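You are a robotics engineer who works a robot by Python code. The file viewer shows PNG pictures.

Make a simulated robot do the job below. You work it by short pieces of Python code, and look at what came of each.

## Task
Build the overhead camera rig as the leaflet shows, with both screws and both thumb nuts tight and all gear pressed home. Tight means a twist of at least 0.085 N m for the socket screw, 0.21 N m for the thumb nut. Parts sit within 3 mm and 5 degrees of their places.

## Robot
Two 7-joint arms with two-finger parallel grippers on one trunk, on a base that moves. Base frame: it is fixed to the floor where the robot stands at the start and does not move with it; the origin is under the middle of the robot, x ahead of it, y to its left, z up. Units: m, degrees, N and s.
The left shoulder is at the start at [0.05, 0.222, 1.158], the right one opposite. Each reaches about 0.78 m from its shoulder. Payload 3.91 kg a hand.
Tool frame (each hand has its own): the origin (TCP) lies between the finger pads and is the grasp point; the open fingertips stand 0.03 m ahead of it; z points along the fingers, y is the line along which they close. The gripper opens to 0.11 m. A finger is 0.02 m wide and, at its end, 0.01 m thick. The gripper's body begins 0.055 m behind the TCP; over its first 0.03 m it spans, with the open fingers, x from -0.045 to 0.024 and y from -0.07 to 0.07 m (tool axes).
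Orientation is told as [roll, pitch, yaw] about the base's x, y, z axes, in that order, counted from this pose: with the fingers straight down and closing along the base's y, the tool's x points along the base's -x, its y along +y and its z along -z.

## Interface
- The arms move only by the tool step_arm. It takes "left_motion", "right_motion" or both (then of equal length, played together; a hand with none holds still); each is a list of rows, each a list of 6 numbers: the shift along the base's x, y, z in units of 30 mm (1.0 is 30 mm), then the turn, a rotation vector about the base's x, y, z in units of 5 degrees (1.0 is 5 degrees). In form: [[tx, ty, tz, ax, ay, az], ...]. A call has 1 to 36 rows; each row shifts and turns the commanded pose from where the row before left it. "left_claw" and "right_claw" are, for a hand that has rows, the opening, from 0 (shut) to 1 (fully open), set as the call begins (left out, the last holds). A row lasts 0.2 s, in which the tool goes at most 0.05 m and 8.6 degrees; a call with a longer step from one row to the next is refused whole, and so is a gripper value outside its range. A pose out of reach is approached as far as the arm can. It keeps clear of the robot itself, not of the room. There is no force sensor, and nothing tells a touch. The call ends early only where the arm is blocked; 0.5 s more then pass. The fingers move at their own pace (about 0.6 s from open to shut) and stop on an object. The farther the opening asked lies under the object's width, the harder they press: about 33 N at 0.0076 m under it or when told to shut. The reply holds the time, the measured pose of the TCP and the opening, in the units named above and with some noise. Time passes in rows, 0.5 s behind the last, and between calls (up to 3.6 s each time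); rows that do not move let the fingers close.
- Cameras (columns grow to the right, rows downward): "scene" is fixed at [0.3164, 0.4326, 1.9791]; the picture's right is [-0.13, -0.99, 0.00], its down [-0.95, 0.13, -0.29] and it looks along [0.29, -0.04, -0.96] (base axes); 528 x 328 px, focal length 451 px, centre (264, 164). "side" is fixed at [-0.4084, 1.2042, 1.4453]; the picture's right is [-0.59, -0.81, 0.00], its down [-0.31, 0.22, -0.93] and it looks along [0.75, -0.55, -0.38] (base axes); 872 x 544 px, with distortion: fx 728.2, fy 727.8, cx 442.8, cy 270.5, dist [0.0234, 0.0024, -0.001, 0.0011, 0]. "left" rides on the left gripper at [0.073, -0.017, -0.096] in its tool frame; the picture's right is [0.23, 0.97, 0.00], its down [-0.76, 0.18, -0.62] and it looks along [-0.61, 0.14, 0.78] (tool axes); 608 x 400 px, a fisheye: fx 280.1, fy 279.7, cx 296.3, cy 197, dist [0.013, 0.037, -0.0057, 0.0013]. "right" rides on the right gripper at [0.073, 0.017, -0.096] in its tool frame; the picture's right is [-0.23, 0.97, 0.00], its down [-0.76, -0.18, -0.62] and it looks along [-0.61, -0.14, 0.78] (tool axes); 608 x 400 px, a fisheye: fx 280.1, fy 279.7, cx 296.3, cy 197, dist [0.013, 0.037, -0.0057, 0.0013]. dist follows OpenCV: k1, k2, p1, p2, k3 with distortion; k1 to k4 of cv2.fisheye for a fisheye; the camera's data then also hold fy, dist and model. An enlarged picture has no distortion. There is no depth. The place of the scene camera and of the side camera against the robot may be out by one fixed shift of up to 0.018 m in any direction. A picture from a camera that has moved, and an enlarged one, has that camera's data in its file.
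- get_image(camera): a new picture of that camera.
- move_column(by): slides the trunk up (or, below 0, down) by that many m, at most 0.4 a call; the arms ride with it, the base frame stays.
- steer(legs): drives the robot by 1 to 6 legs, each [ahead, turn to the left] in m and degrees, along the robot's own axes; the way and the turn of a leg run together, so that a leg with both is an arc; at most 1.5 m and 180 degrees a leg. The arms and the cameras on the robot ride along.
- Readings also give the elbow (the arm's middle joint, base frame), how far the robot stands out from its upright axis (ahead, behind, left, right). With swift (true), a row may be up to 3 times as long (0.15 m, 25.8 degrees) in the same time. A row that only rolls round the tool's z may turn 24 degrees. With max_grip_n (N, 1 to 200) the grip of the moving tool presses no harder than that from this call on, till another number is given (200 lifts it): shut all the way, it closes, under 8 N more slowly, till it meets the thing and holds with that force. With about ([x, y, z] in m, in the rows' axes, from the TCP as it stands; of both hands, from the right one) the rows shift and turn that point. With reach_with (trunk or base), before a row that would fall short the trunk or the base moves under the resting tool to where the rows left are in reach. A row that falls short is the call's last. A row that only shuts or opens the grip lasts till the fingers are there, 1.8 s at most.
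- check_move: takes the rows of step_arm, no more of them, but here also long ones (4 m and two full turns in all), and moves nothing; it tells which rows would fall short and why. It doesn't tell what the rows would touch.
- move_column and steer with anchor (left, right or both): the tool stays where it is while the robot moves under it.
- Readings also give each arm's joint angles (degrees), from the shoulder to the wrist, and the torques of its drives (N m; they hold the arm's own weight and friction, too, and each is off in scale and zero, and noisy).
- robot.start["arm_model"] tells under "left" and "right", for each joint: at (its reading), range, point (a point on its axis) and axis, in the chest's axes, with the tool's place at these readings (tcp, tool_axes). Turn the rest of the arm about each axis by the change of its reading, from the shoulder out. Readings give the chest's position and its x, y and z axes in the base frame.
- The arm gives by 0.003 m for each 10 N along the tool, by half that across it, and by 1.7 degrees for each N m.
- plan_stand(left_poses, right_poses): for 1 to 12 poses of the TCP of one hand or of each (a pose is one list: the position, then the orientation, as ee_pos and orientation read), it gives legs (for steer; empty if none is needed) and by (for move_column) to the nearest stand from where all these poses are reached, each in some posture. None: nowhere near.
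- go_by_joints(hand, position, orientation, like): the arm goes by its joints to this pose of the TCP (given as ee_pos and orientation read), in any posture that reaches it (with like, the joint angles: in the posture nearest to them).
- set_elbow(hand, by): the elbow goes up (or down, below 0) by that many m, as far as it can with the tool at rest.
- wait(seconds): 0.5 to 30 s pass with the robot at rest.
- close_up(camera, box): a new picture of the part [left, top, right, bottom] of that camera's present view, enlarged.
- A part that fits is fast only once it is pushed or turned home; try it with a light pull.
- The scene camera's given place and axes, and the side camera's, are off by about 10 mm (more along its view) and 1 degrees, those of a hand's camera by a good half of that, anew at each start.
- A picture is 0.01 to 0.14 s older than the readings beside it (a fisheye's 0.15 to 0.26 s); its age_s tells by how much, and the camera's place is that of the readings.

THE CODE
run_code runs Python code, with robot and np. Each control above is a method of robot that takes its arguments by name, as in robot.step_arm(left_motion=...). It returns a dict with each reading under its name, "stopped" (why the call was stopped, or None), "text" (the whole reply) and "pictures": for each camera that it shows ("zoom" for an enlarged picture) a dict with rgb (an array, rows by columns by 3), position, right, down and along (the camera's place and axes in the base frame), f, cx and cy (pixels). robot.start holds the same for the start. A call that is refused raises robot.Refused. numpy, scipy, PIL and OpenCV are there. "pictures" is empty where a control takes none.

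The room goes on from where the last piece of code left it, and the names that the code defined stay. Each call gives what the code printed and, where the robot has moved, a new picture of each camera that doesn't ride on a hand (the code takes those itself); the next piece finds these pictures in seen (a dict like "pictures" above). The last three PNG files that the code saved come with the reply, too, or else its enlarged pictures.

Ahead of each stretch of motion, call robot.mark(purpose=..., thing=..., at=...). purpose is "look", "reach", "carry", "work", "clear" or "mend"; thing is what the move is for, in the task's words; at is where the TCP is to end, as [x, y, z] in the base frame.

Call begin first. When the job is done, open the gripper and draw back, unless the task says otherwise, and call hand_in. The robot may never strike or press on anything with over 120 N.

Request:
begin()

```text
The code runs in /workdir/runs/start0.
t: 0.0
left_ee_pos: [0.2576, 0.3425, 1.1543]
left_orientation: [-0.1, -0.1, 0.1]
left_opening: 0.1099
left_joint angles: [24.5, 120.1, 2.4, 125.7, 129.3, -95.5, 31.7]
left_joint torques: [3.02, 6.74, 3.77, -3.62, 0.1, 0.01, -0.07]
left_elbow: [0.0084, 0.478, 1.3053]
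right_ee_pos: [0.3396, 0.0322, 1.1669]
right_orientation: [0.0, -0.1, 0.0]
right_opening: 0.1096
right_joint angles: [110.4, 7.6, -74.0, 92.6, -68.0, 106.7, -88.9]
right_joint torques: [10.93, 1.75, 5.17, -1.78, 0.04, -0.09, 0.0]
right_elbow: [0.327, -0.2435, 1.2671]
trunk travel left (down, up): [-0.4, 0.082]
robot x, y, heading: [-0.0013, 0.0005, -0.1]
stands out: [0.397, 0.293, 0.554, 0.3]
chest position: [0.0005, 0.0002, 1.1573]
chest axes: [[1.0, 0.0, 0.0], [0.0, 1.0, 0.0], [0.0, 0.0, 1.0]]
at 0 s; pictures: scene, side
```

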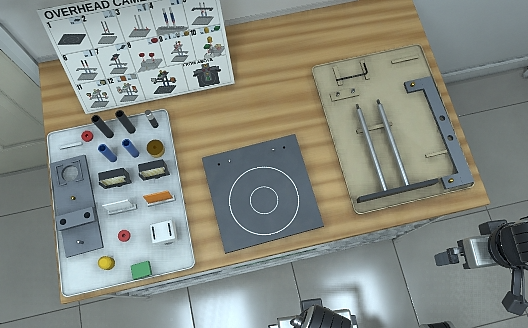

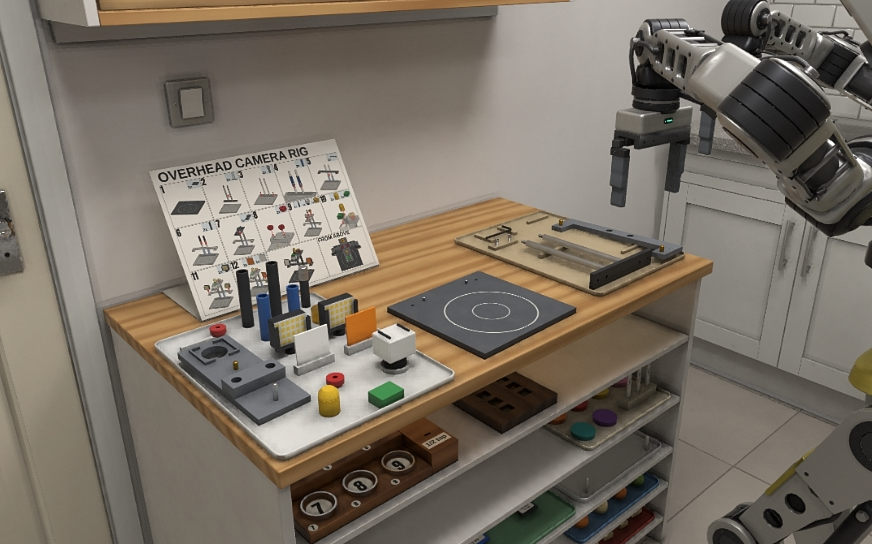

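```python
from PIL import Image
import json
print(robot.start.keys())
def save(p,name):
    Image.fromarray(p['rgb']).save(name)
def cu(cam,box,name=None):
    r=robot.close_up(camera=cam,box=box)
    p=r['pictures']['zoom']
    if name: save(p,name)
    return p
p=cu('side',[145,130,385,330],'a.png')
print({k:(v if k!='rgb' else v.shape) for k,v in p.items()})
p=cu('scene',[35,0,245,120],'b.png')
print({k:(v if k!='rgb' else v.shape) for k,v in p.items()})
print(robot.start['arm_model'])
print(robot.start['text'])
```

```text
dict_keys(['stopped', 'text', 't', 'left_ee_pos', 'left_orientation', 'left_opening', 'left_joint angles', 'left_joint torques', 'left_elbow', 'right_ee_pos', 'right_orientation', 'right_opening', 'right_joint angles', 'right_joint torques', 'right_elbow', 'trunk travel left (down, up)', 'robot x, y, heading', 'stands out', 'chest position', 'chest axes', 'pictures', 'arm_model'])
{'position': array([-0.4084,  1.2042,  1.4453]), 'right': array([-0.5912, -0.8065,  0.    ]), 'down': array([-0.3052,  0.2237, -0.9256]), 'along': array([ 0.7466, -0.5472, -0.3784]), 'f': 1985.9, 'cx': 919.7, 'cy': 382.6, 'age_s': 0.035, 'rgb': (545, 872, 3)}
{'position': array([0.3164, 0.4326, 1.9791]), 'right': array([-0.1318, -0.9913,  0.    ]), 'down': array([-0.9474,  0.126 , -0.2943]), 'along': array([ 0.2917, -0.0388, -0.9557]), 'f': 1132.9, 'cx': 575.8, 'cy': 412.3, 'age_s': 0.031, 'rgb': (328, 528, 3)}
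{'left': {'at': [24.46, 120.05, 2.37, 125.66, 129.26, -95.5, 31.66], 'range': [[-66.0, 170.0], [-23.0, 147.0], [-147.0, 147.0], [2.0, 144.0], [-164.0, 164.0], [-115.0, 115.0], [-172.0, 172.0]], 'point': [[0.05, 0.1578, 0.0], [0.05, 0.2222, 0.0], [0.0315, 0.2995, 0.0407], [0.0062, 0.4794, 0.1446], [0.0914, 0.4452, 0.1661], [0.2574, 0.3431, 0.1851], [0.2575, 0.3431, 0.1301]], 'axis': [[0.0, -1.0, 0.0], [0.9102, 0.0, 0.4141], [0.2074, -0.8656, -0.4558], [0.3957, 0.5004, -0.7701], [-0.8478, 0.5214, -0.0968], [-0.5238, -0.8518, -0.0009], [-0.0013, -0.0002, 1.0]], 'slides': [False, False, False, False, False, False, False], 'tcp': [0.2576, 0.3431, -0.0049], 'tool_axes': [[-1.0, -0.0012, -0.0013], [-0.0012, 1.0, 0.0002], [0.0013, 0.0002, -1.0]]}, 'right': {'at': [110.44, 7.61, -73.97, 92.59, -67.96, 106.7, -88.86], 'range': [[-66.0, 170.0], [-23.0, 147.0], [-147.0, 147.0], [2.0, 144.0], [-164.0, 164.0], [-115.0, 115.0], [-172.0, 172.0]], 'point': [[0.05, -0.1578, 0.0], [0.05, -0.2222, 0.0], [0.1329, -0.2341, 0.0309], [0.3269, -0.2426, 0.1091], [0.3437, -0.1561, 0.1427], [0.34, 0.0314, 0.199], [0.34, 0.0314, 0.144]], 'axis': [[0.0, -1.0, 0.0], [0.3492, 0.0, -0.9371], [0.9288, -0.1325, 0.3461], [-0.3699, -0.2736, 0.8879], [-0.0191, 0.9577, 0.2872], [-0.9998, -0.0199, 0.0001], [-0.0001, -0.0001, -1.0]], 'slides': [False, False, False, False, False, False, False], 'tcp': [0.3399, 0.0314, 0.009], 'tool_axes': [[-1.0, 0.0, 0.0001], [0.0, 1.0, -0.0001], [-0.0001, -0.0001, -1.0]]}}
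t: 0.0
left_ee_pos: [0.2576, 0.3425, 1.1543]
left_orientation: [-0.1, -0.1, 0.1]
left_opening: 0.1099
left_joint angles: [24.5, 120.1, 2.4, 125.7, 129.3, -95.5, 31.7]
left_joint torques: [3.02, 6.74, 3.77, -3.62, 0.1, 0.01, -0.07]
left_elbow: [0.0084, 0.478, 1.3053]
right_ee_pos: [0.3396, 0.0322, 1.1669]
right_orientation: [0.0, -0.1, 0.0]
right_opening: 0.1096
right_joint angles: [110.4, 7.6, -74.0, 92.6, -68.0, 106.7, -88.9]
right_joint torques: [10.93, 1.75, 5.17, -1.78, 0.04, -0.09, 0.0]
right_elbow: [0.327, -0.2435, 1.2671]
trunk travel left (down, up): [-0.4, 0.082]
robot x, y, heading: [-0.0013, 0.0005, -0.1]
stands out: [0.397, 0.293, 0.554, 0.3]
chest position: [0.0005, 0.0002, 1.1573]
chest axes: [[1.0, 0.0, 0.0], [0.0, 1.0, 0.0], [0.0, 0.0, 1.0]]
at 0 s; pictures: a.png, b.png
```

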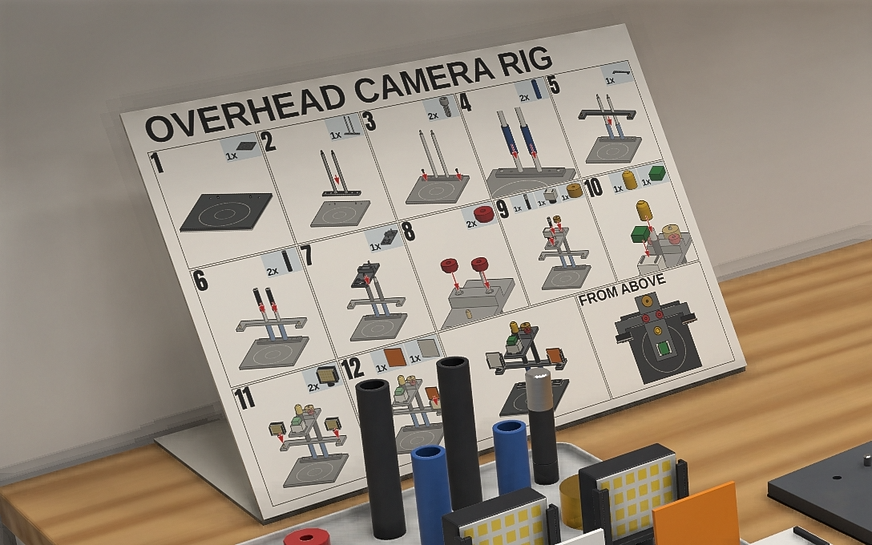

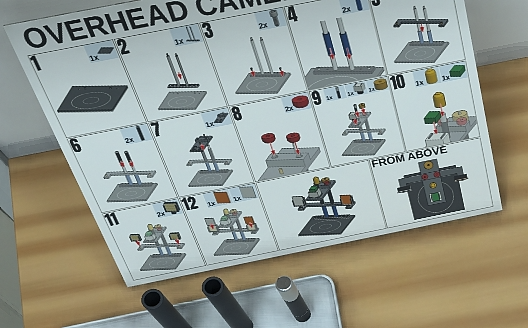

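```python
p=cu('side',[150,150,295,240],'a.png')
p=cu('side',[235,135,380,225],'b.png')
p=cu('side',[165,215,310,305],'c.png')
```

```text
at 0 s; pictures: a.png, b.png, c.png
```

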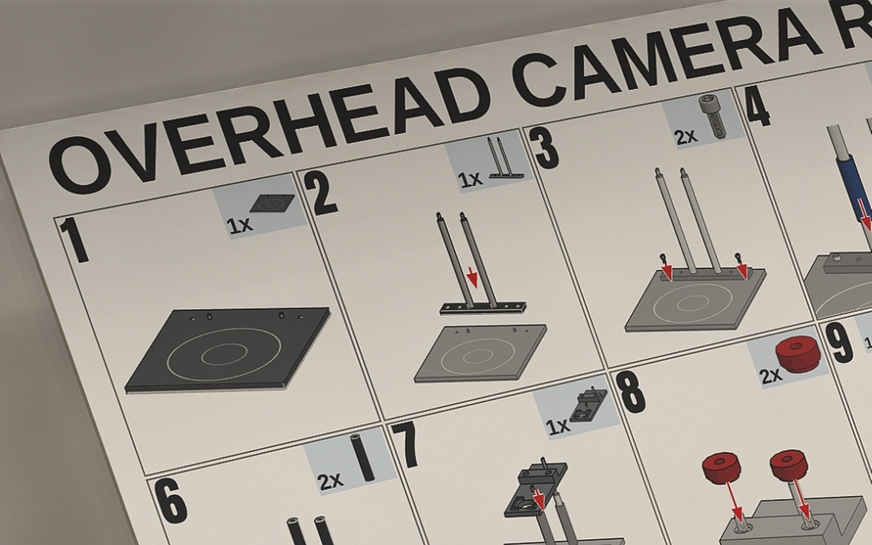

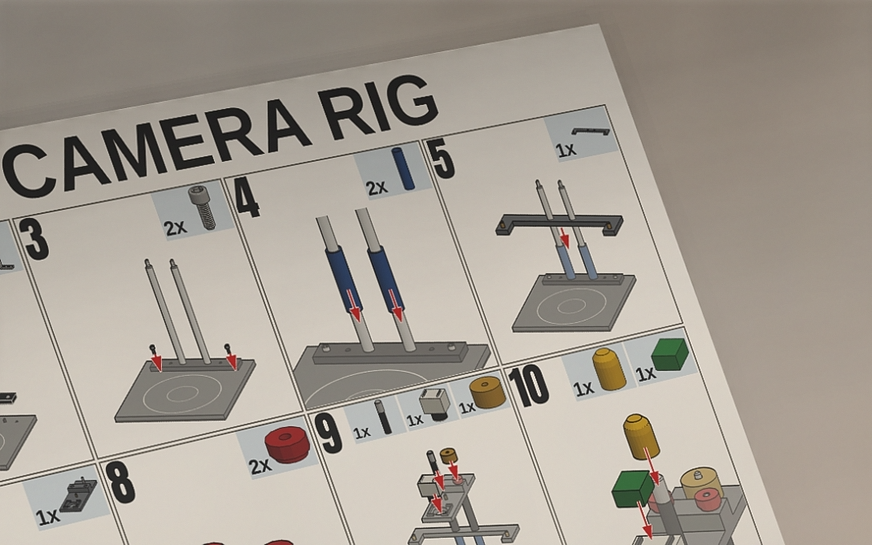

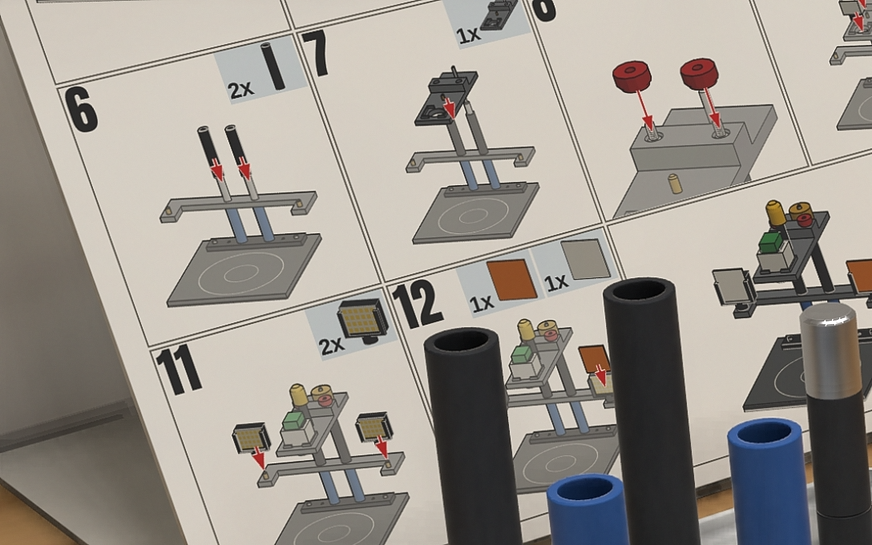

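```python
p=cu('side',[250,185,395,275],'a.png')
p=cu('scene',[140,30,228,85],'b.png')
p=cu('scene',[70,62,158,117],'c.png')
```

```text
at 0 s; pictures: a.png, b.png, c.png
```

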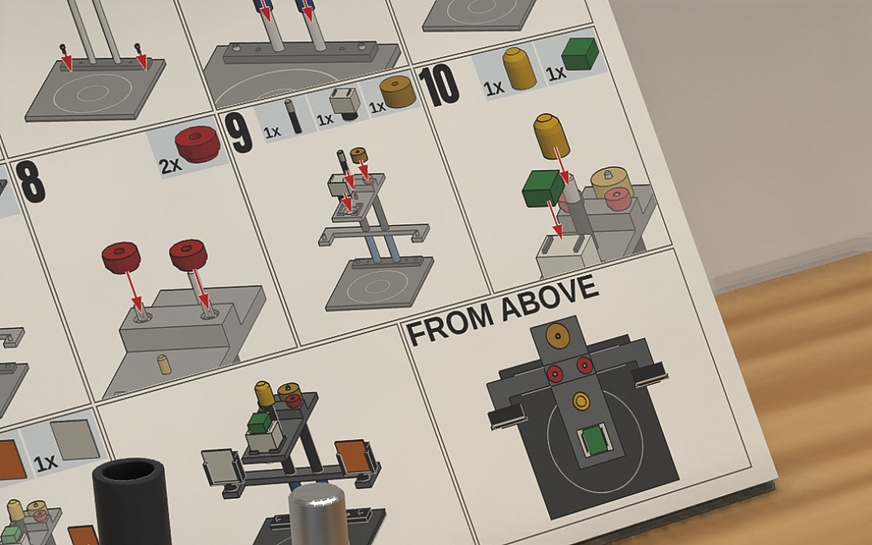

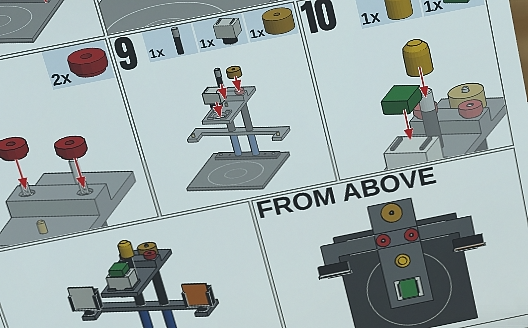

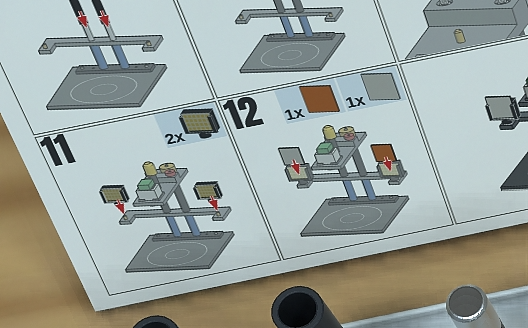

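```python
p=cu('side',[145,255,465,455],'a.png')
p=cu('side',[440,175,720,350],'b.png')
p=cu('scene',[300,35,490,225],'c.png')
```

```text
at 0 s; pictures: a.png, b.png, c.png
```

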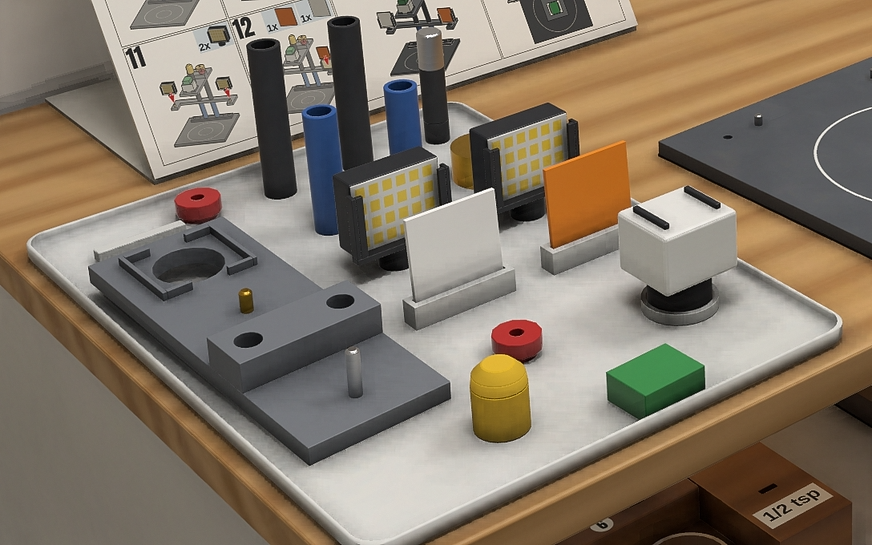

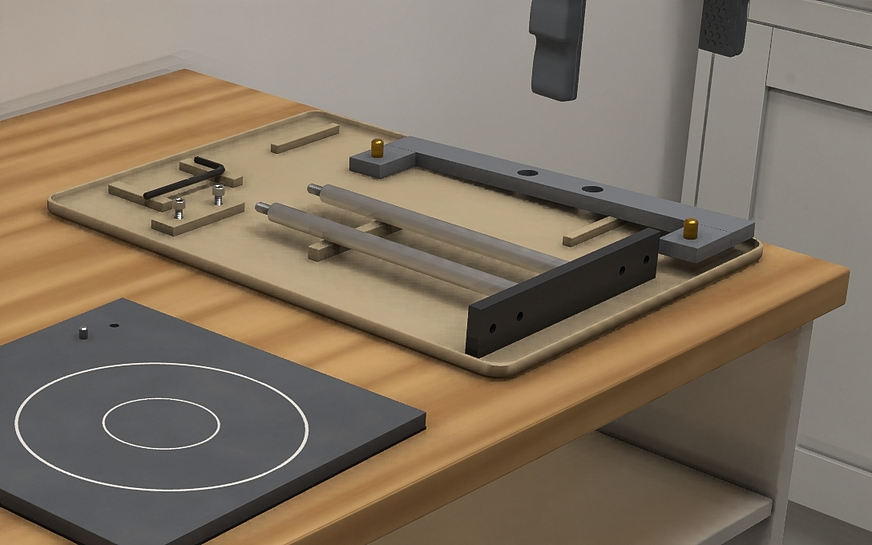

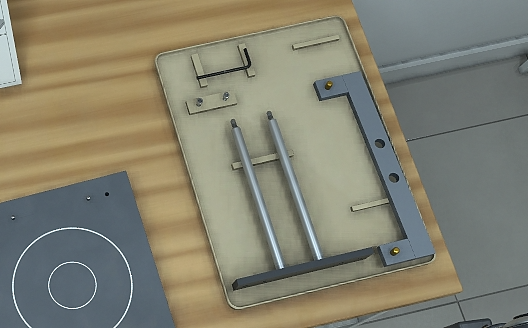

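```python
p=cu('scene',[40,100,200,200],'a.png')
p=cu('scene',[45,190,205,300],'b.png')
p=cu('scene',[170,130,360,258],'c.png')
```

```text
at 0 s; pictures: a.png, b.png, c.png
```

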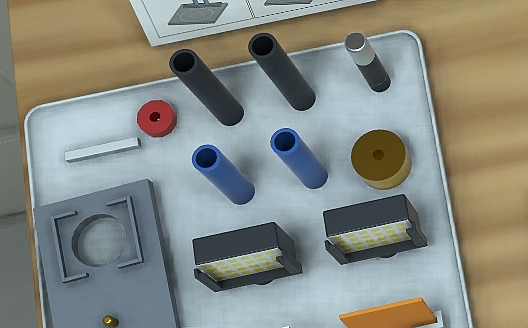

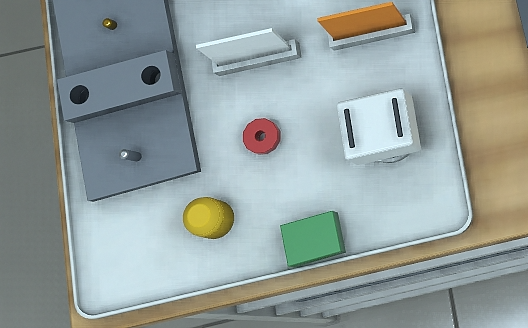

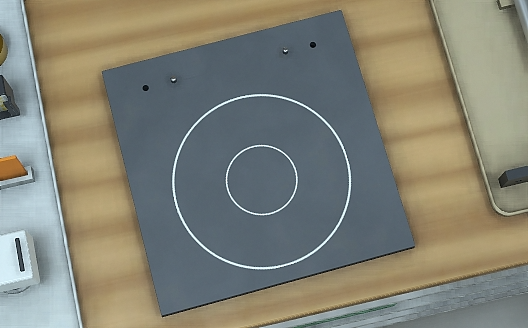

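```python
p=cu('side',[455,205,565,274],'a.png')
p=cu('side',[570,225,700,306],'b.png')
p=cu('scene',[315,50,403,105],'c.png')
```

```text
at 0 s; pictures: a.png, b.png, c.png
```

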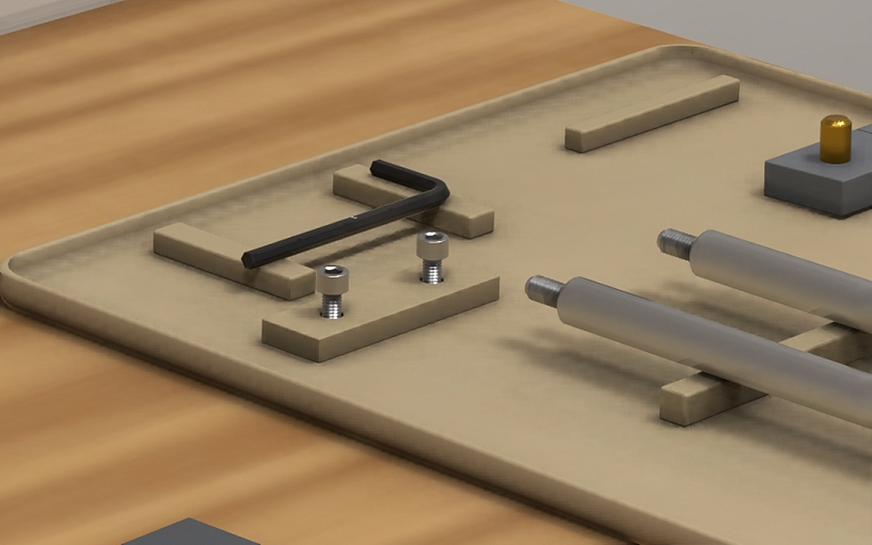

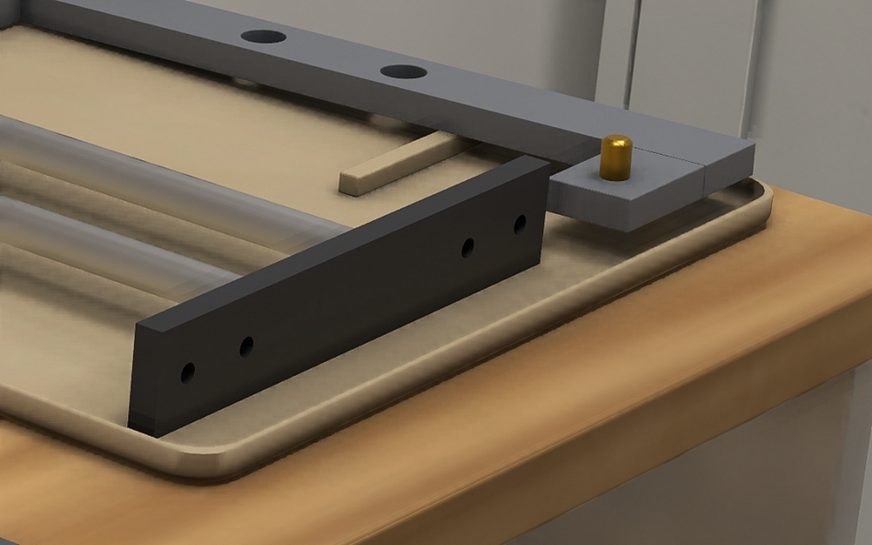

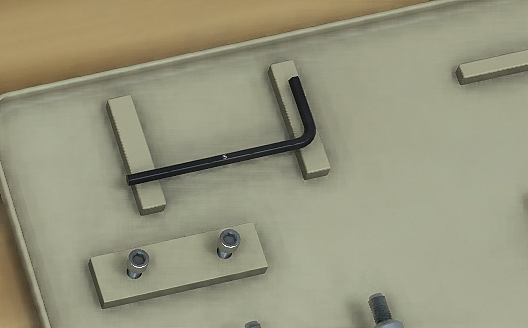

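```python
r=robot.get_image(camera='left'); pl=r['pictures']['left']; save(pl,'a.png')
print({k:(v if k!='rgb' else v.shape) for k,v in pl.items()})
r=robot.get_image(camera='right'); pr=r['pictures']['right']; save(pr,'b.png')
print({k:(v if k!='rgb' else v.shape) for k,v in pr.items()})
print(r['text'])
print({k:(v if k!='rgb' else v.shape) for k,v in robot.start['pictures']['side'].items()})
```

```text
{'position': array([0.1863, 0.3265, 1.2474]), 'right': array([-2.289e-01,  9.735e-01, -2.000e-04]), 'down': array([0.7612, 0.1791, 0.6233]), 'along': array([ 0.6067,  0.1426, -0.782 ]), 'f': 280.1, 'cx': 296.3, 'cy': 197.0, 'fy': 279.7, 'dist': array([ 0.013 ,  0.037 , -0.0057,  0.0013]), 'model': 'fisheye', 'age_s': 0.212, 'rgb': (400, 608, 3)}
{'position': array([0.2667, 0.0488, 1.2623]), 'right': array([ 2.277e-01,  9.737e-01, -1.000e-04]), 'down': array([ 0.7608, -0.1779,  0.6241]), 'along': array([ 0.6076, -0.1422, -0.7814]), 'f': 280.1, 'cx': 296.3, 'cy': 197.0, 'fy': 279.7, 'dist': array([ 0.013 ,  0.037 , -0.0057,  0.0013]), 'model': 'fisheye', 'age_s': 0.197, 'rgb': (400, 608, 3)}
taken
{'position': array([-0.4084,  1.2042,  1.4453]), 'right': array([-0.5912, -0.8065,  0.    ]), 'down': array([-0.3052,  0.2237, -0.9256]), 'along': array([ 0.7466, -0.5472, -0.3784]), 'f': 728.2, 'cx': 442.8, 'cy': 270.5, 'fy': 727.8, 'dist': array([ 0.0234,  0.0024, -0.001 ,  0.0011,  0.    ]), 'model': 'radial', 'age_s': 0.035, 'rgb': (544, 872, 3)}
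at 0 s; pictures: a.png, b.png
```

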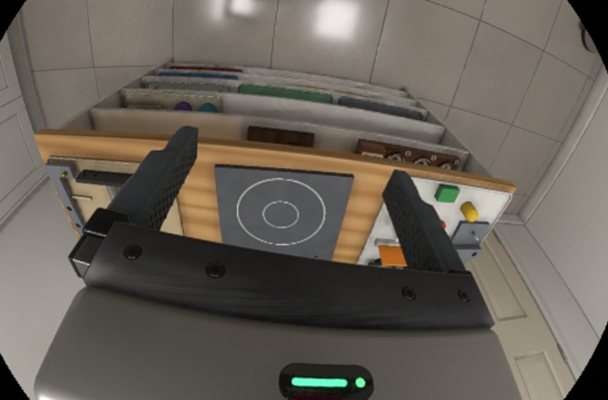

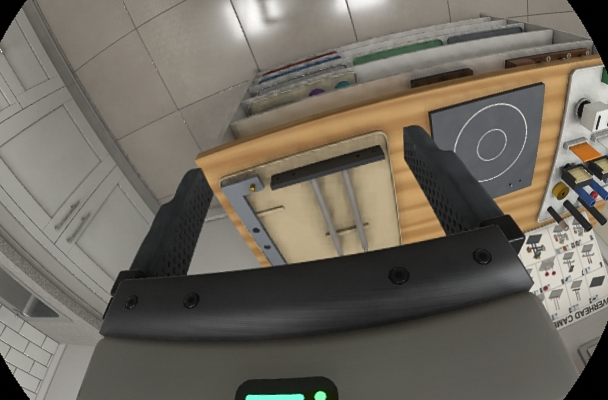

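```python
import cv2, pickle
from scipy.spatial.transform import Rotation as Rot
from scipy.optimize import least_squares
from PIL import ImageDraw
np.set_printoptions(precision=4,suppress=True,linewidth=160)
PICS={}
def cu(cam,box,name=None,key=None):
    r=robot.close_up(camera=cam,box=[float(b) for b in box])
    p=r['pictures']['zoom']; p['cam']=cam
    if name: save(p,name)
    if key: PICS[key]=p
    return p
p=cu('side',[380,250,585,378],'a.png','side_plate')
p=cu('left',[195,150,375,270],'b.png','left_plate')
print({k:(v if k!='rgb' else v.shape) for k,v in p.items()})
p=cu('right',[400,70,600,210],'c.png','right_plate')
print({k:(v if k!='rgb' else v.shape) for k,v in p.items()})
r=robot.close_up(camera='right',box=[400,70,600,210]); print(r.keys()); print(r['text'])
```

```text
{'position': array([0.1863, 0.3265, 1.2474]), 'right': array([-0.2289,  0.9735, -0.0002]), 'down': array([0.7612, 0.1791, 0.6233]), 'along': array([ 0.6067,  0.1426, -0.782 ]), 'f': 892.9, 'cx': 344.5, 'cy': 258.5, 'age_s': 0.212, 'rgb': (608, 608, 3), 'cam': 'left'}
{'position': array([0.2667, 0.0488, 1.2623]), 'right': array([ 0.2277,  0.9737, -0.0001]), 'down': array([ 0.7608, -0.1779,  0.6241]), 'along': array([ 0.6076, -0.1422, -0.7814]), 'f': 419.8, 'cx': -162.8, 'cy': 450.1, 'age_s': 0.197, 'rgb': (608, 608, 3), 'cam': 'right'}
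dict_keys(['stopped', 'text', '1.50 times; it has an f, cx and cy of its own', 'pictures'])
1.50 times; it has an f, cx and cy of its own
at 0 s; pictures: a.png, b.png, c.png
```

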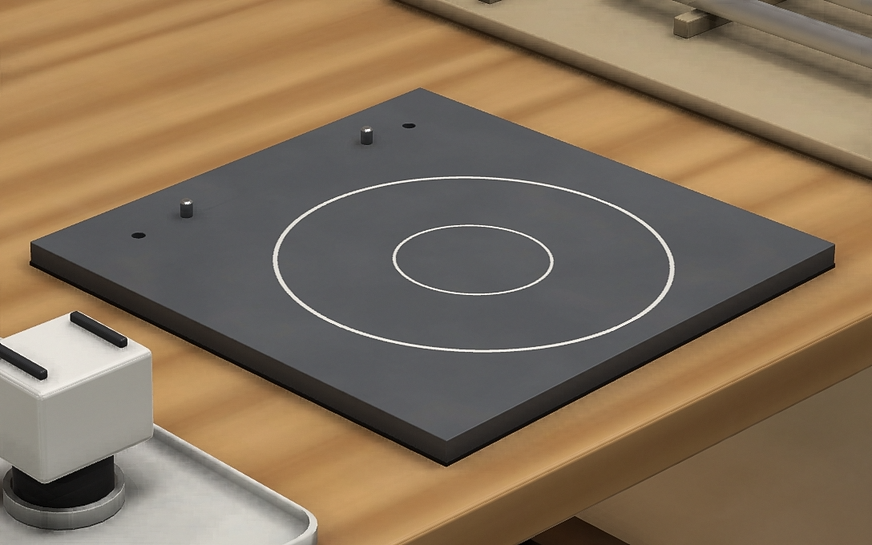

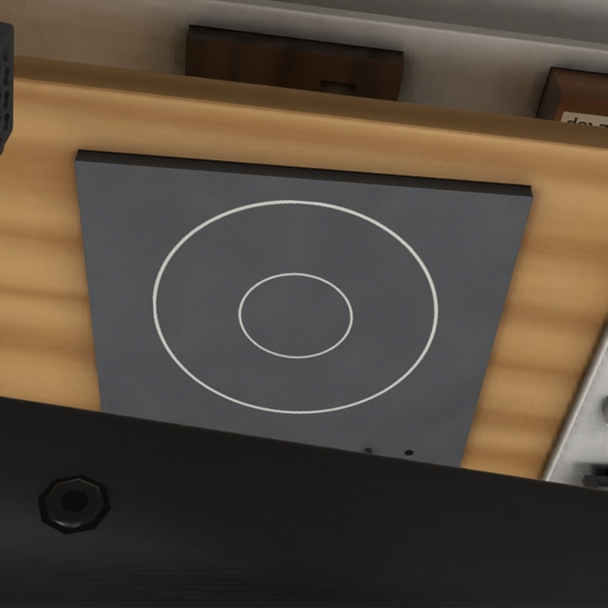

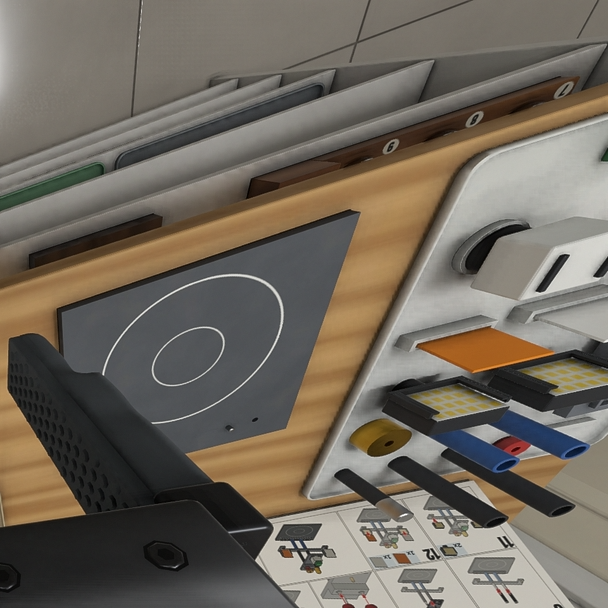

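```python
def camR(p):
    R=np.array([p['right'],p['down'],p['along']],float).T
    U,S,Vt=np.linalg.svd(R); return U@Vt
def ray_cam(p,u,v):
    fx=p['f']; fy=p.get('fy',fx)
    if p.get('model')=='fisheye':
        K=np.array([[fx,0,p['cx']],[0,fy,p['cy']],[0,0,1.]])
        q=cv2.fisheye.undistortPoints(np.array([[[u,v]]],float),K,np.array(p['dist'],float))[0,0]
    elif p.get('model')=='radial':
        K=np.array([[fx,0,p['cx']],[0,fy,p['cy']],[0,0,1.]])
        q=cv2.undistortPoints(np.array([[[u,v]]],float),K,np.array(p['dist'],float))[0,0]
    else: q=np.array([(u-p['cx'])/fx,(v-p['cy'])/fy])
    d=np.array([q[0],q[1],1.]); return d/np.linalg.norm(d)
def pose_of(p):
    return np.array(p['position'],float),camR(p)
def ray(p,u,v):
    o,R=pose_of(p); return o,R@ray_cam(p,u,v)
def proj_cam(p,Xc):
    Xc=np.atleast_2d(Xc); fx=p['f']; fy=p.get('fy',fx)
    if p.get('model')=='fisheye':
        r=np.hypot(Xc[:,0],Xc[:,1]); th=np.arctan2(r,Xc[:,2]); k=p['dist']
        td=th*(1+k[0]*th**2+k[1]*th**4+k[2]*th**6+k[3]*th**8); s=td/np.maximum(r,1e-12)
        x,y=Xc[:,0]*s,Xc[:,1]*s
    elif p.get('model')=='radial':
        x,y=Xc[:,0]/Xc[:,2],Xc[:,1]/Xc[:,2]; k1,k2,p1,p2,k3=p['dist']; r2=x*x+y*y
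        g=1+k1*r2+k2*r2**2+k3*r2**3
        x,y=x*g+2*p1*x*y+p2*(r2+2*x*x), y*g+p1*(r2+2*y*y)+2*p2*x*y
    else: x,y=Xc[:,0]/Xc[:,2],Xc[:,1]/Xc[:,2]
    return np.stack([fx*x+p['cx'],fy*y+p['cy']],1)
def proj(p,X):
    o,R=pose_of(p); return proj_cam(p,(np.atleast_2d(X)-o)@R)
def tri(obs):
    A=np.zeros((3,3)); b=np.zeros(3); rs=[ray(p,u,v) for p,(u,v) in obs]
    for o,d in rs:
        M=np.eye(3)-np.outer(d,d); A+=M; b+=M@o
    X=np.linalg.solve(A,b)
    return X,np.array([np.linalg.norm(np.cross(X-o,d)) for o,d in rs])
def onz(p,u,v,z):
    o,d=ray(p,u,v); return o+d*(z-o[2])/d[2]
cu('scene',[170,130,360,258],key='scene_plate')
S=PICS['scene_plate'];D=PICS['side_plate'];L=PICS['left_plate'];Rr=PICS['right_plate']
pts={'FL':[(S,(102,70)),(D,(31,241)),(Rr,(287,428))],'FR':[(S,(342,10)),(D,(420,88))],
'NR':[(S,(415,246)),(D,(835,243)),(L,(75,160)),(Rr,(61,312))],'NL':[(S,(162,315)),(D,(446,441)),(L,(531,197)),(Rr,(360,213))],
'hL':[(S,(145.5,88)),(D,(138.5,235.5)),(L,(409,452.5)),(Rr,(254.5,419.5))],'hR':[(S,(313,45)),(D,(408.5,125.5))]}
for k,o in pts.items():
    print(k,tri(o[:2]), tri(o), tri(o[2:]) if len(o)>3 else '')
```

```text
FL (array([0.6952, 0.54  , 0.8478]), array([0.0091, 0.0091])) (array([0.6997, 0.5361, 0.837 ]), array([0.0129, 0.0089, 0.0083])) 
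FR (array([0.7271, 0.2863, 0.8504]), array([0.0085, 0.0085])) (array([0.7271, 0.2863, 0.8504]), array([0.0085, 0.0085])) 
NR (array([0.4722, 0.2522, 0.8495]), array([0.0097, 0.0097])) (array([0.475 , 0.2439, 0.8382]), array([0.0144, 0.0093, 0.0033, 0.0074])) (array([0.479 , 0.2417, 0.8258]), array([0.0005, 0.0005]))
NL (array([0.4395, 0.5056, 0.8455]), array([0.0095, 0.0095])) (array([0.4432, 0.4989, 0.8337]), array([0.015 , 0.0086, 0.005 , 0.0052])) (array([0.4427, 0.4953, 0.8298]), array([0., 0.]))
hL (array([0.67  , 0.4978, 0.8482]), array([0.009, 0.009])) (array([0.6755, 0.4916, 0.8342]), array([0.0146, 0.0095, 0.0051, 0.0063])) (array([0.6761, 0.4897, 0.8278]), array([0.0003, 0.0003]))
hR (array([0.6926, 0.3216, 0.8504]), array([0.0088, 0.0088])) (array([0.6926, 0.3216, 0.8504]), array([0.0088, 0.0088]))
at 0 s; pictures: 025_zoom.png
```

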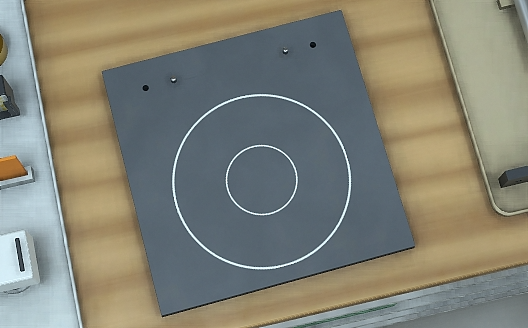

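```python
import time
F0={'scene':451.,'side':728.2,'left':280.1,'right':280.1}
BASEPIC={c:robot.get_image(camera=c)['pictures'][c] for c in F0}
def mosaic(cam,box,n=1,zoom=6.0,f=None):
    """pinhole mosaic of the native box, made of enlargements"""
    W,H={'scene':(528,328),'side':(872,544),'left':(608,400),'right':(608,400)}[cam]
    if cam in('left','right'): tw=th=90.
    else: tw,th=W/zoom,H/zoom
    x0,y0,x1,y1=box
    nx=max(1,int(np.ceil((x1-x0-tw)/(tw*0.92)))+1); ny=max(1,int(np.ceil((y1-y0-th)/(th*0.92)))+1)
    tiles=[]
    for y in (np.linspace(y0,y1-th,ny) if ny>1 else [(y0+y1-th)/2]):
        for x in (np.linspace(x0,x1-tw,nx) if nx>1 else [(x0+x1-tw)/2]):
            x=min(max(x,0),W-tw); y=min(max(y,0),H-th)
            for k in range(n): tiles.append(cu(cam,[x,y,x+tw,y+th]))
    f=f or F0[cam]*zoom
    ext=np.array([[-t['cx']/t['f'],-t['cy']/t['f'],(t['rgb'].shape[1]-t['cx'])/t['f'],(t['rgb'].shape[0]-t['cy'])/t['f']] for t in tiles])
    cx=-np.floor(ext[:,0].min()*f); cy=-np.floor(ext[:,1].min()*f)
    w=int(ext[:,2].max()*f+cx); h=int(ext[:,3].max()*f+cy)
    acc=np.zeros((h,w,3),np.float32); wt=np.zeros((h,w),np.float32)
    for t in tiles:
        s=f/t['f']; M=np.array([[s,0,cx+s*(0.5-t['cx'])-0.5],[0,s,cy+s*(0.5-t['cy'])-0.5]])
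        th_,tw_=t['rgb'].shape[:2]
        wy=np.minimum(np.arange(th_),np.arange(th_)[::-1]); wx=np.minimum(np.arange(tw_),np.arange(tw_)[::-1])
        ww=np.clip((np.minimum.outer(wy,wx)-1)/15.,1e-4,1).astype(np.float32)
        W_=cv2.warpAffine(ww,M,(w,h))
        acc+=cv2.warpAffine(t['rgb'].astype(np.float32),M,(w,h),flags=cv2.INTER_CUBIC,borderMode=cv2.BORDER_REPLICATE)*W_[...,None]; wt+=W_
    p={k:tiles[0][k] for k in('position','right','down','along','cam')}
    p['position']=np.mean([t['position'] for t in tiles],0)
    p.update(f=f,cx=cx,cy=cy,rgb=np.clip(acc/np.maximum(wt,1e-6)[...,None],0,255).astype(np.uint8))
    return p
t0=time.time()
MS=mosaic('scene',[30,0,528,328]); print(MS['rgb'].shape,time.time()-t0)
MD=mosaic('side',[100,90,760,470]); print(MD['rgb'].shape,time.time()-t0)
def crop(p,x0,y0,x1,y1,s=1,name=None,grid=0,gain=1.0,gam=1.0):
    x0,y0,x1,y1=[int(round(v)) for v in (x0,y0,x1,y1)]
    M=np.array([[s,0,s*(0.5-x0)-0.5],[0,s,s*(0.5-y0)-0.5]])
    im=cv2.warpAffine(p['rgb'],M,(int((x1-x0)*s),int((y1-y0)*s)),flags=cv2.INTER_CUBIC if s>=1 else cv2.INTER_AREA)
    if gain!=1 or gam!=1: im=np.clip(255*(im/255.*gain)**gam,0,255).astype(np.uint8)
    q=dict(p); q.update(rgb=im,f=p['f']*s,cx=(p['cx']-x0)*s,cy=(p['cy']-y0)*s)
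    if 'fy' in p: q['fy']=p['fy']*s
    if name: save(q,name)
    return q
Image.fromarray(MS['rgb']).resize((MS['rgb'].shape[1]//2,MS['rgb'].shape[0]//2),Image.LANCZOS).save('a.png')
Image.fromarray(MD['rgb']).resize((MD['rgb'].shape[1]//3,MD['rgb'].shape[0]//3),Image.LANCZOS).save('b.png')
print(MS['cx'],MS['cy'],MD['cx'],MD['cy'])
```

```text
(1969, 2991, 3) 55.4784836769104
(2280, 3947, 3) 119.01562643051147
1406.0 985.0 2052.0 1083.0
at 0 s; pictures: a.png, b.png
```

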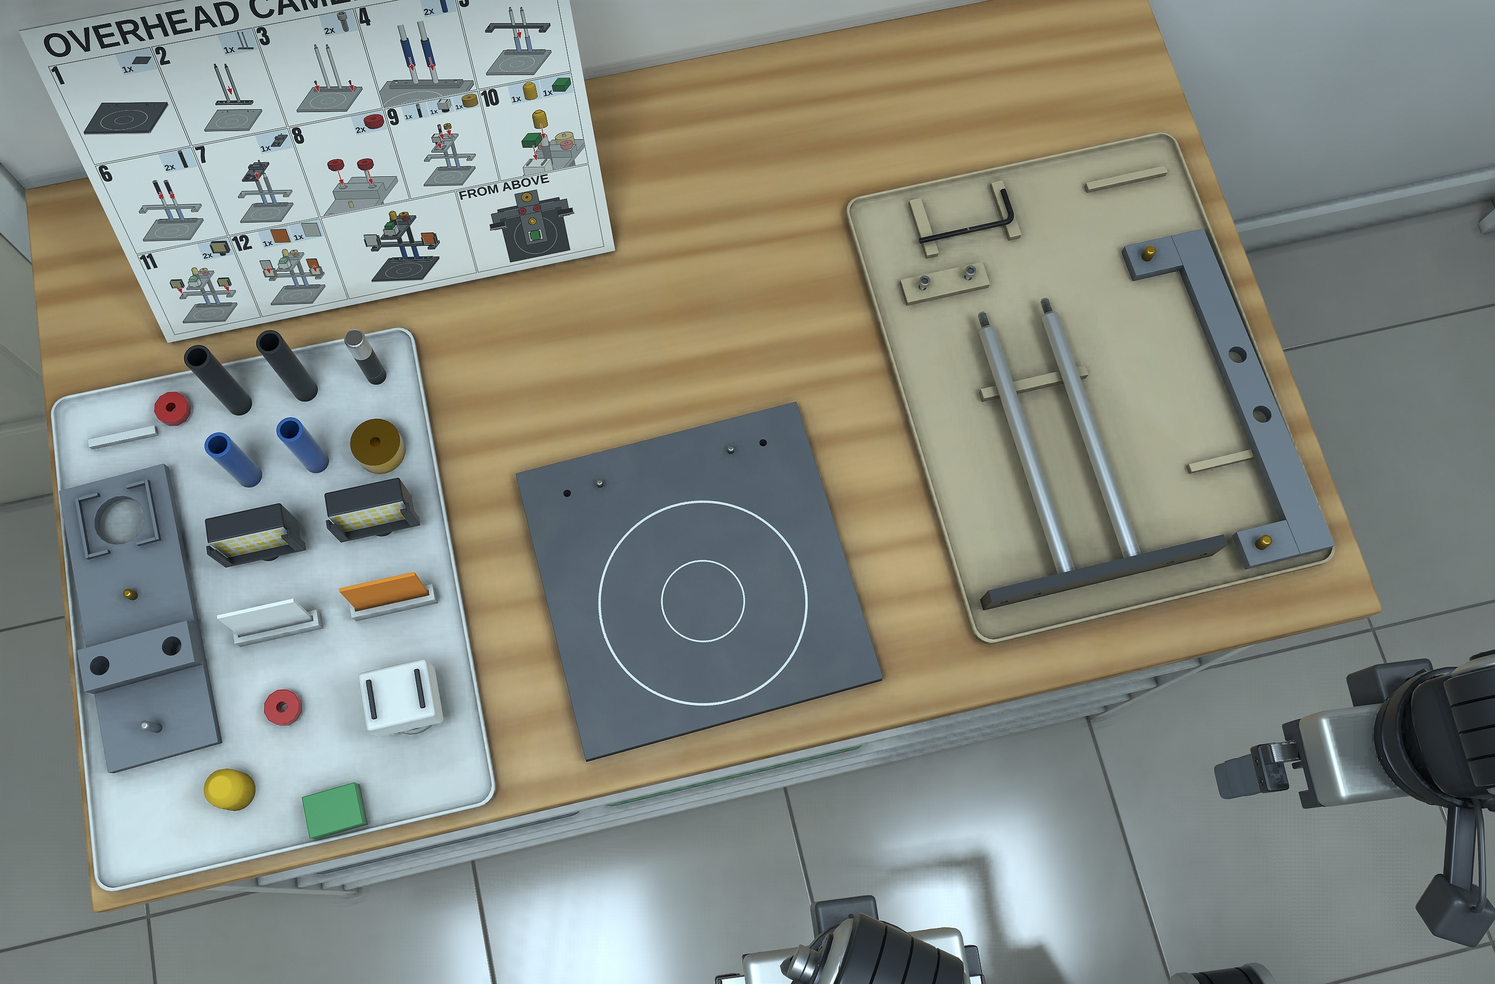

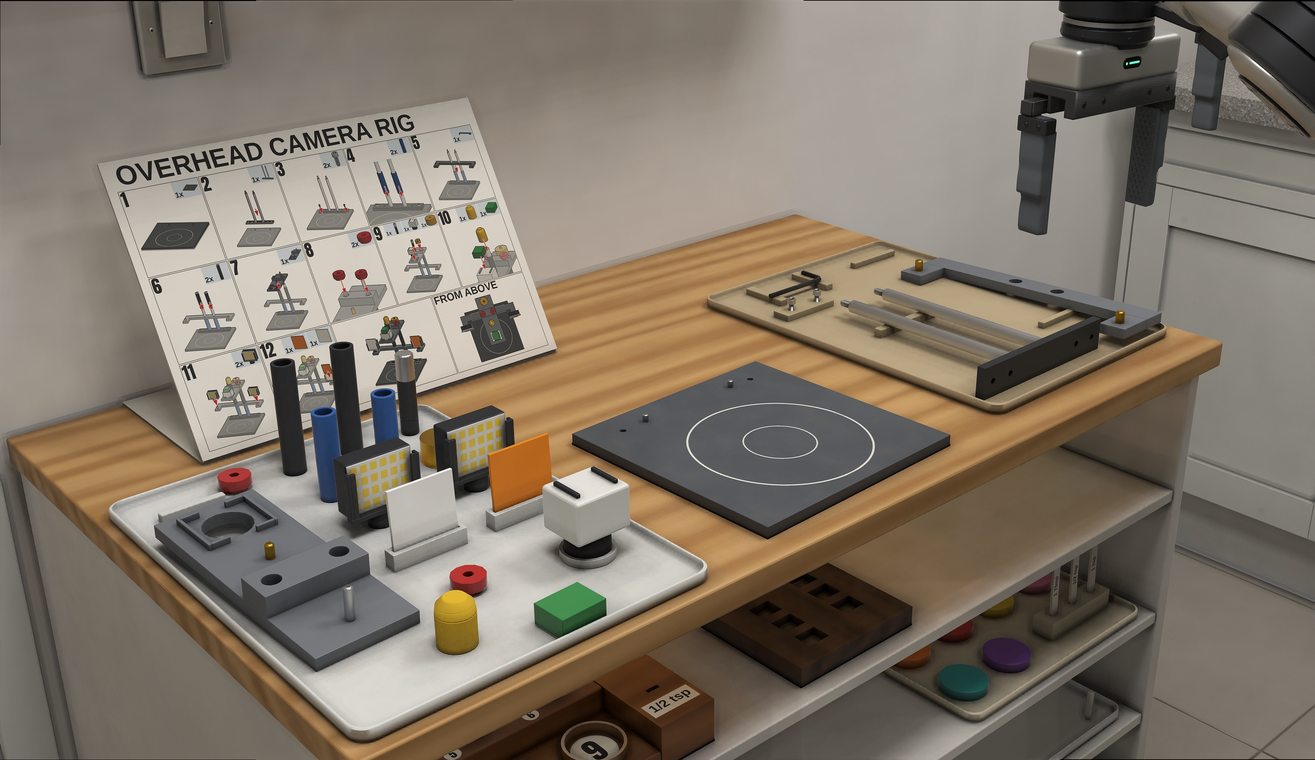

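```python
pickle.dump((MS,MD,BASEPIC),open('mos0.pkl','wb'))
crop(MD,400,980,1700,1900,1,'a.png')
crop(MD,1100,1150,2200,2000,1,'b.png')
crop(MS,80,620,1000,1720,1,'c.png')
```

```text
at 0 s; pictures: a.png, b.png, c.png
```

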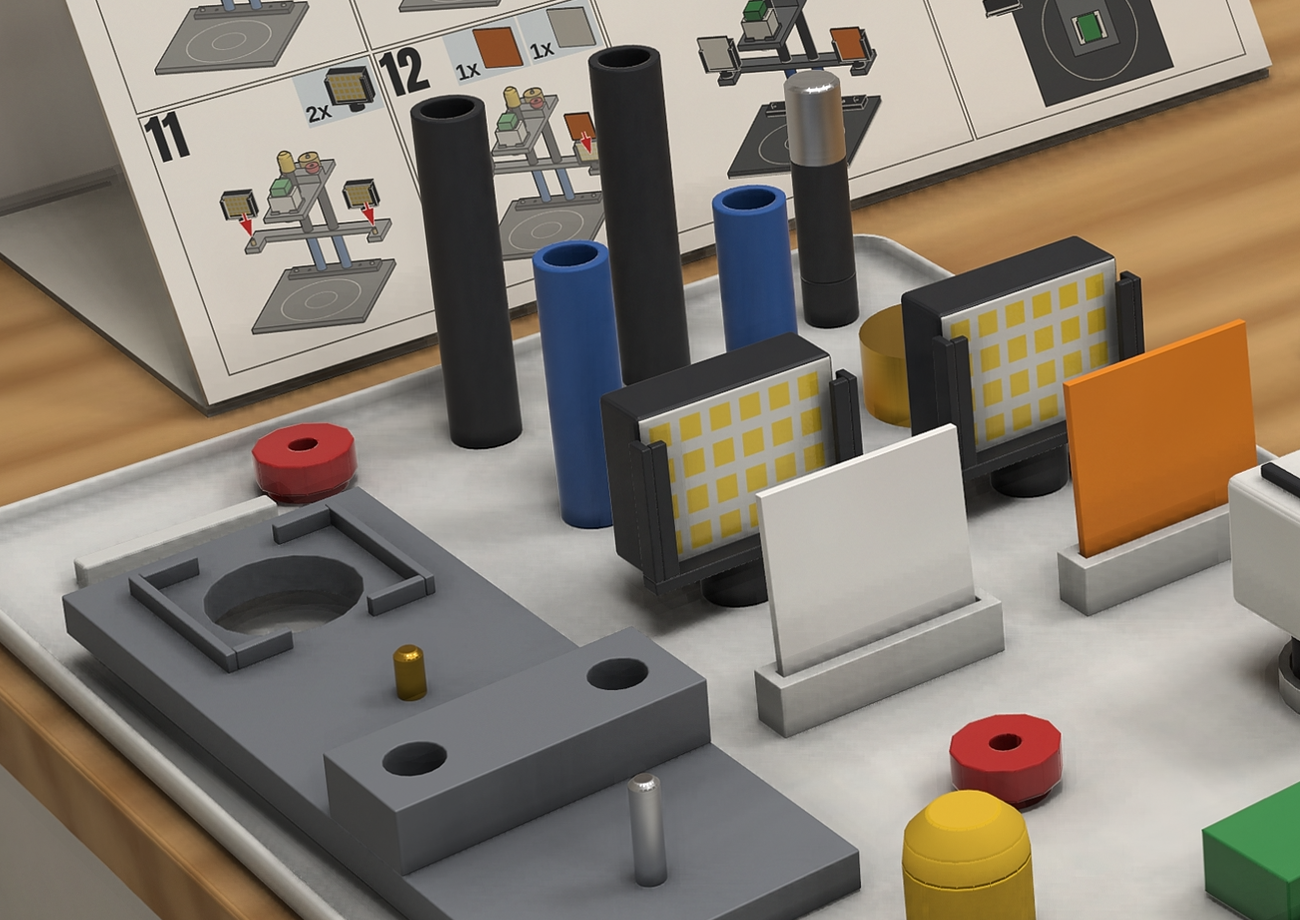

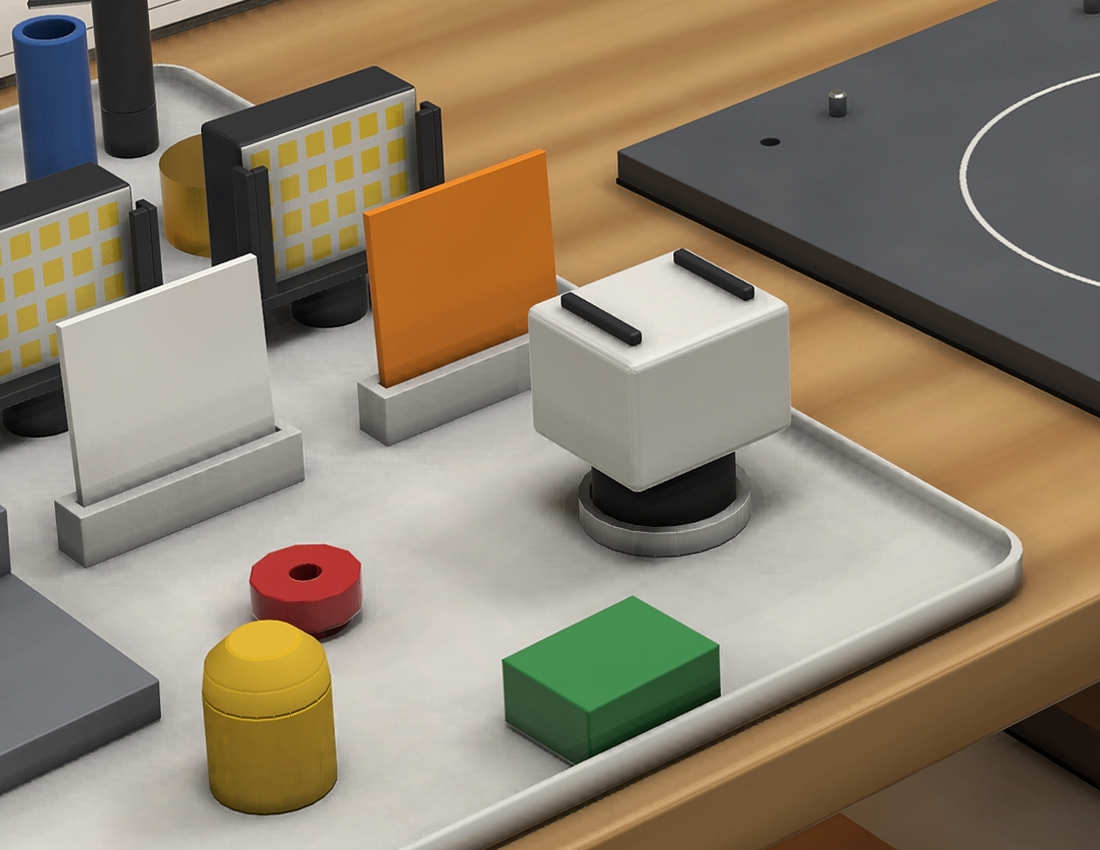

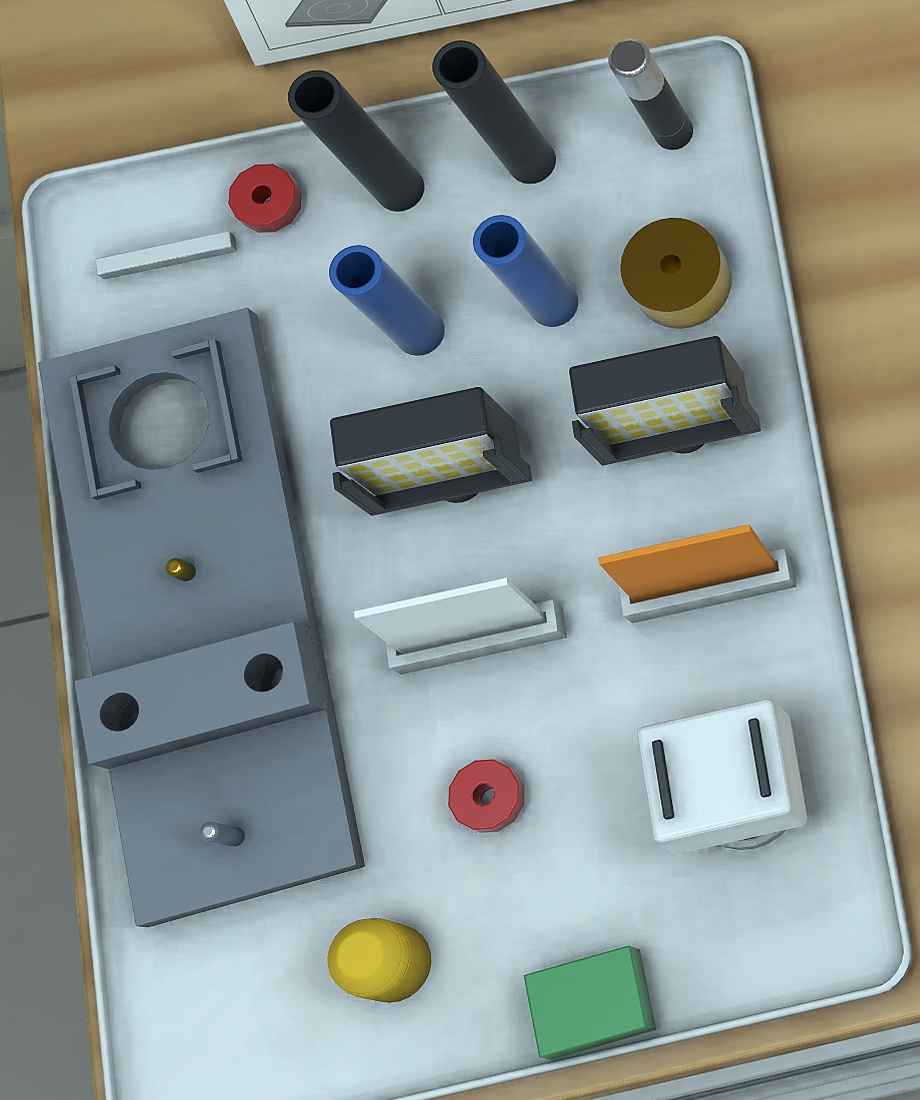

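```python
crop(MD,2100,650,3700,1300,1,'a.png')
crop(MS,1680,240,2780,1300,1,'b.png')
crop(MD,2950,0,3750,750,1,'c.png')
```

```text
at 0 s; pictures: a.png, b.png, c.png
```

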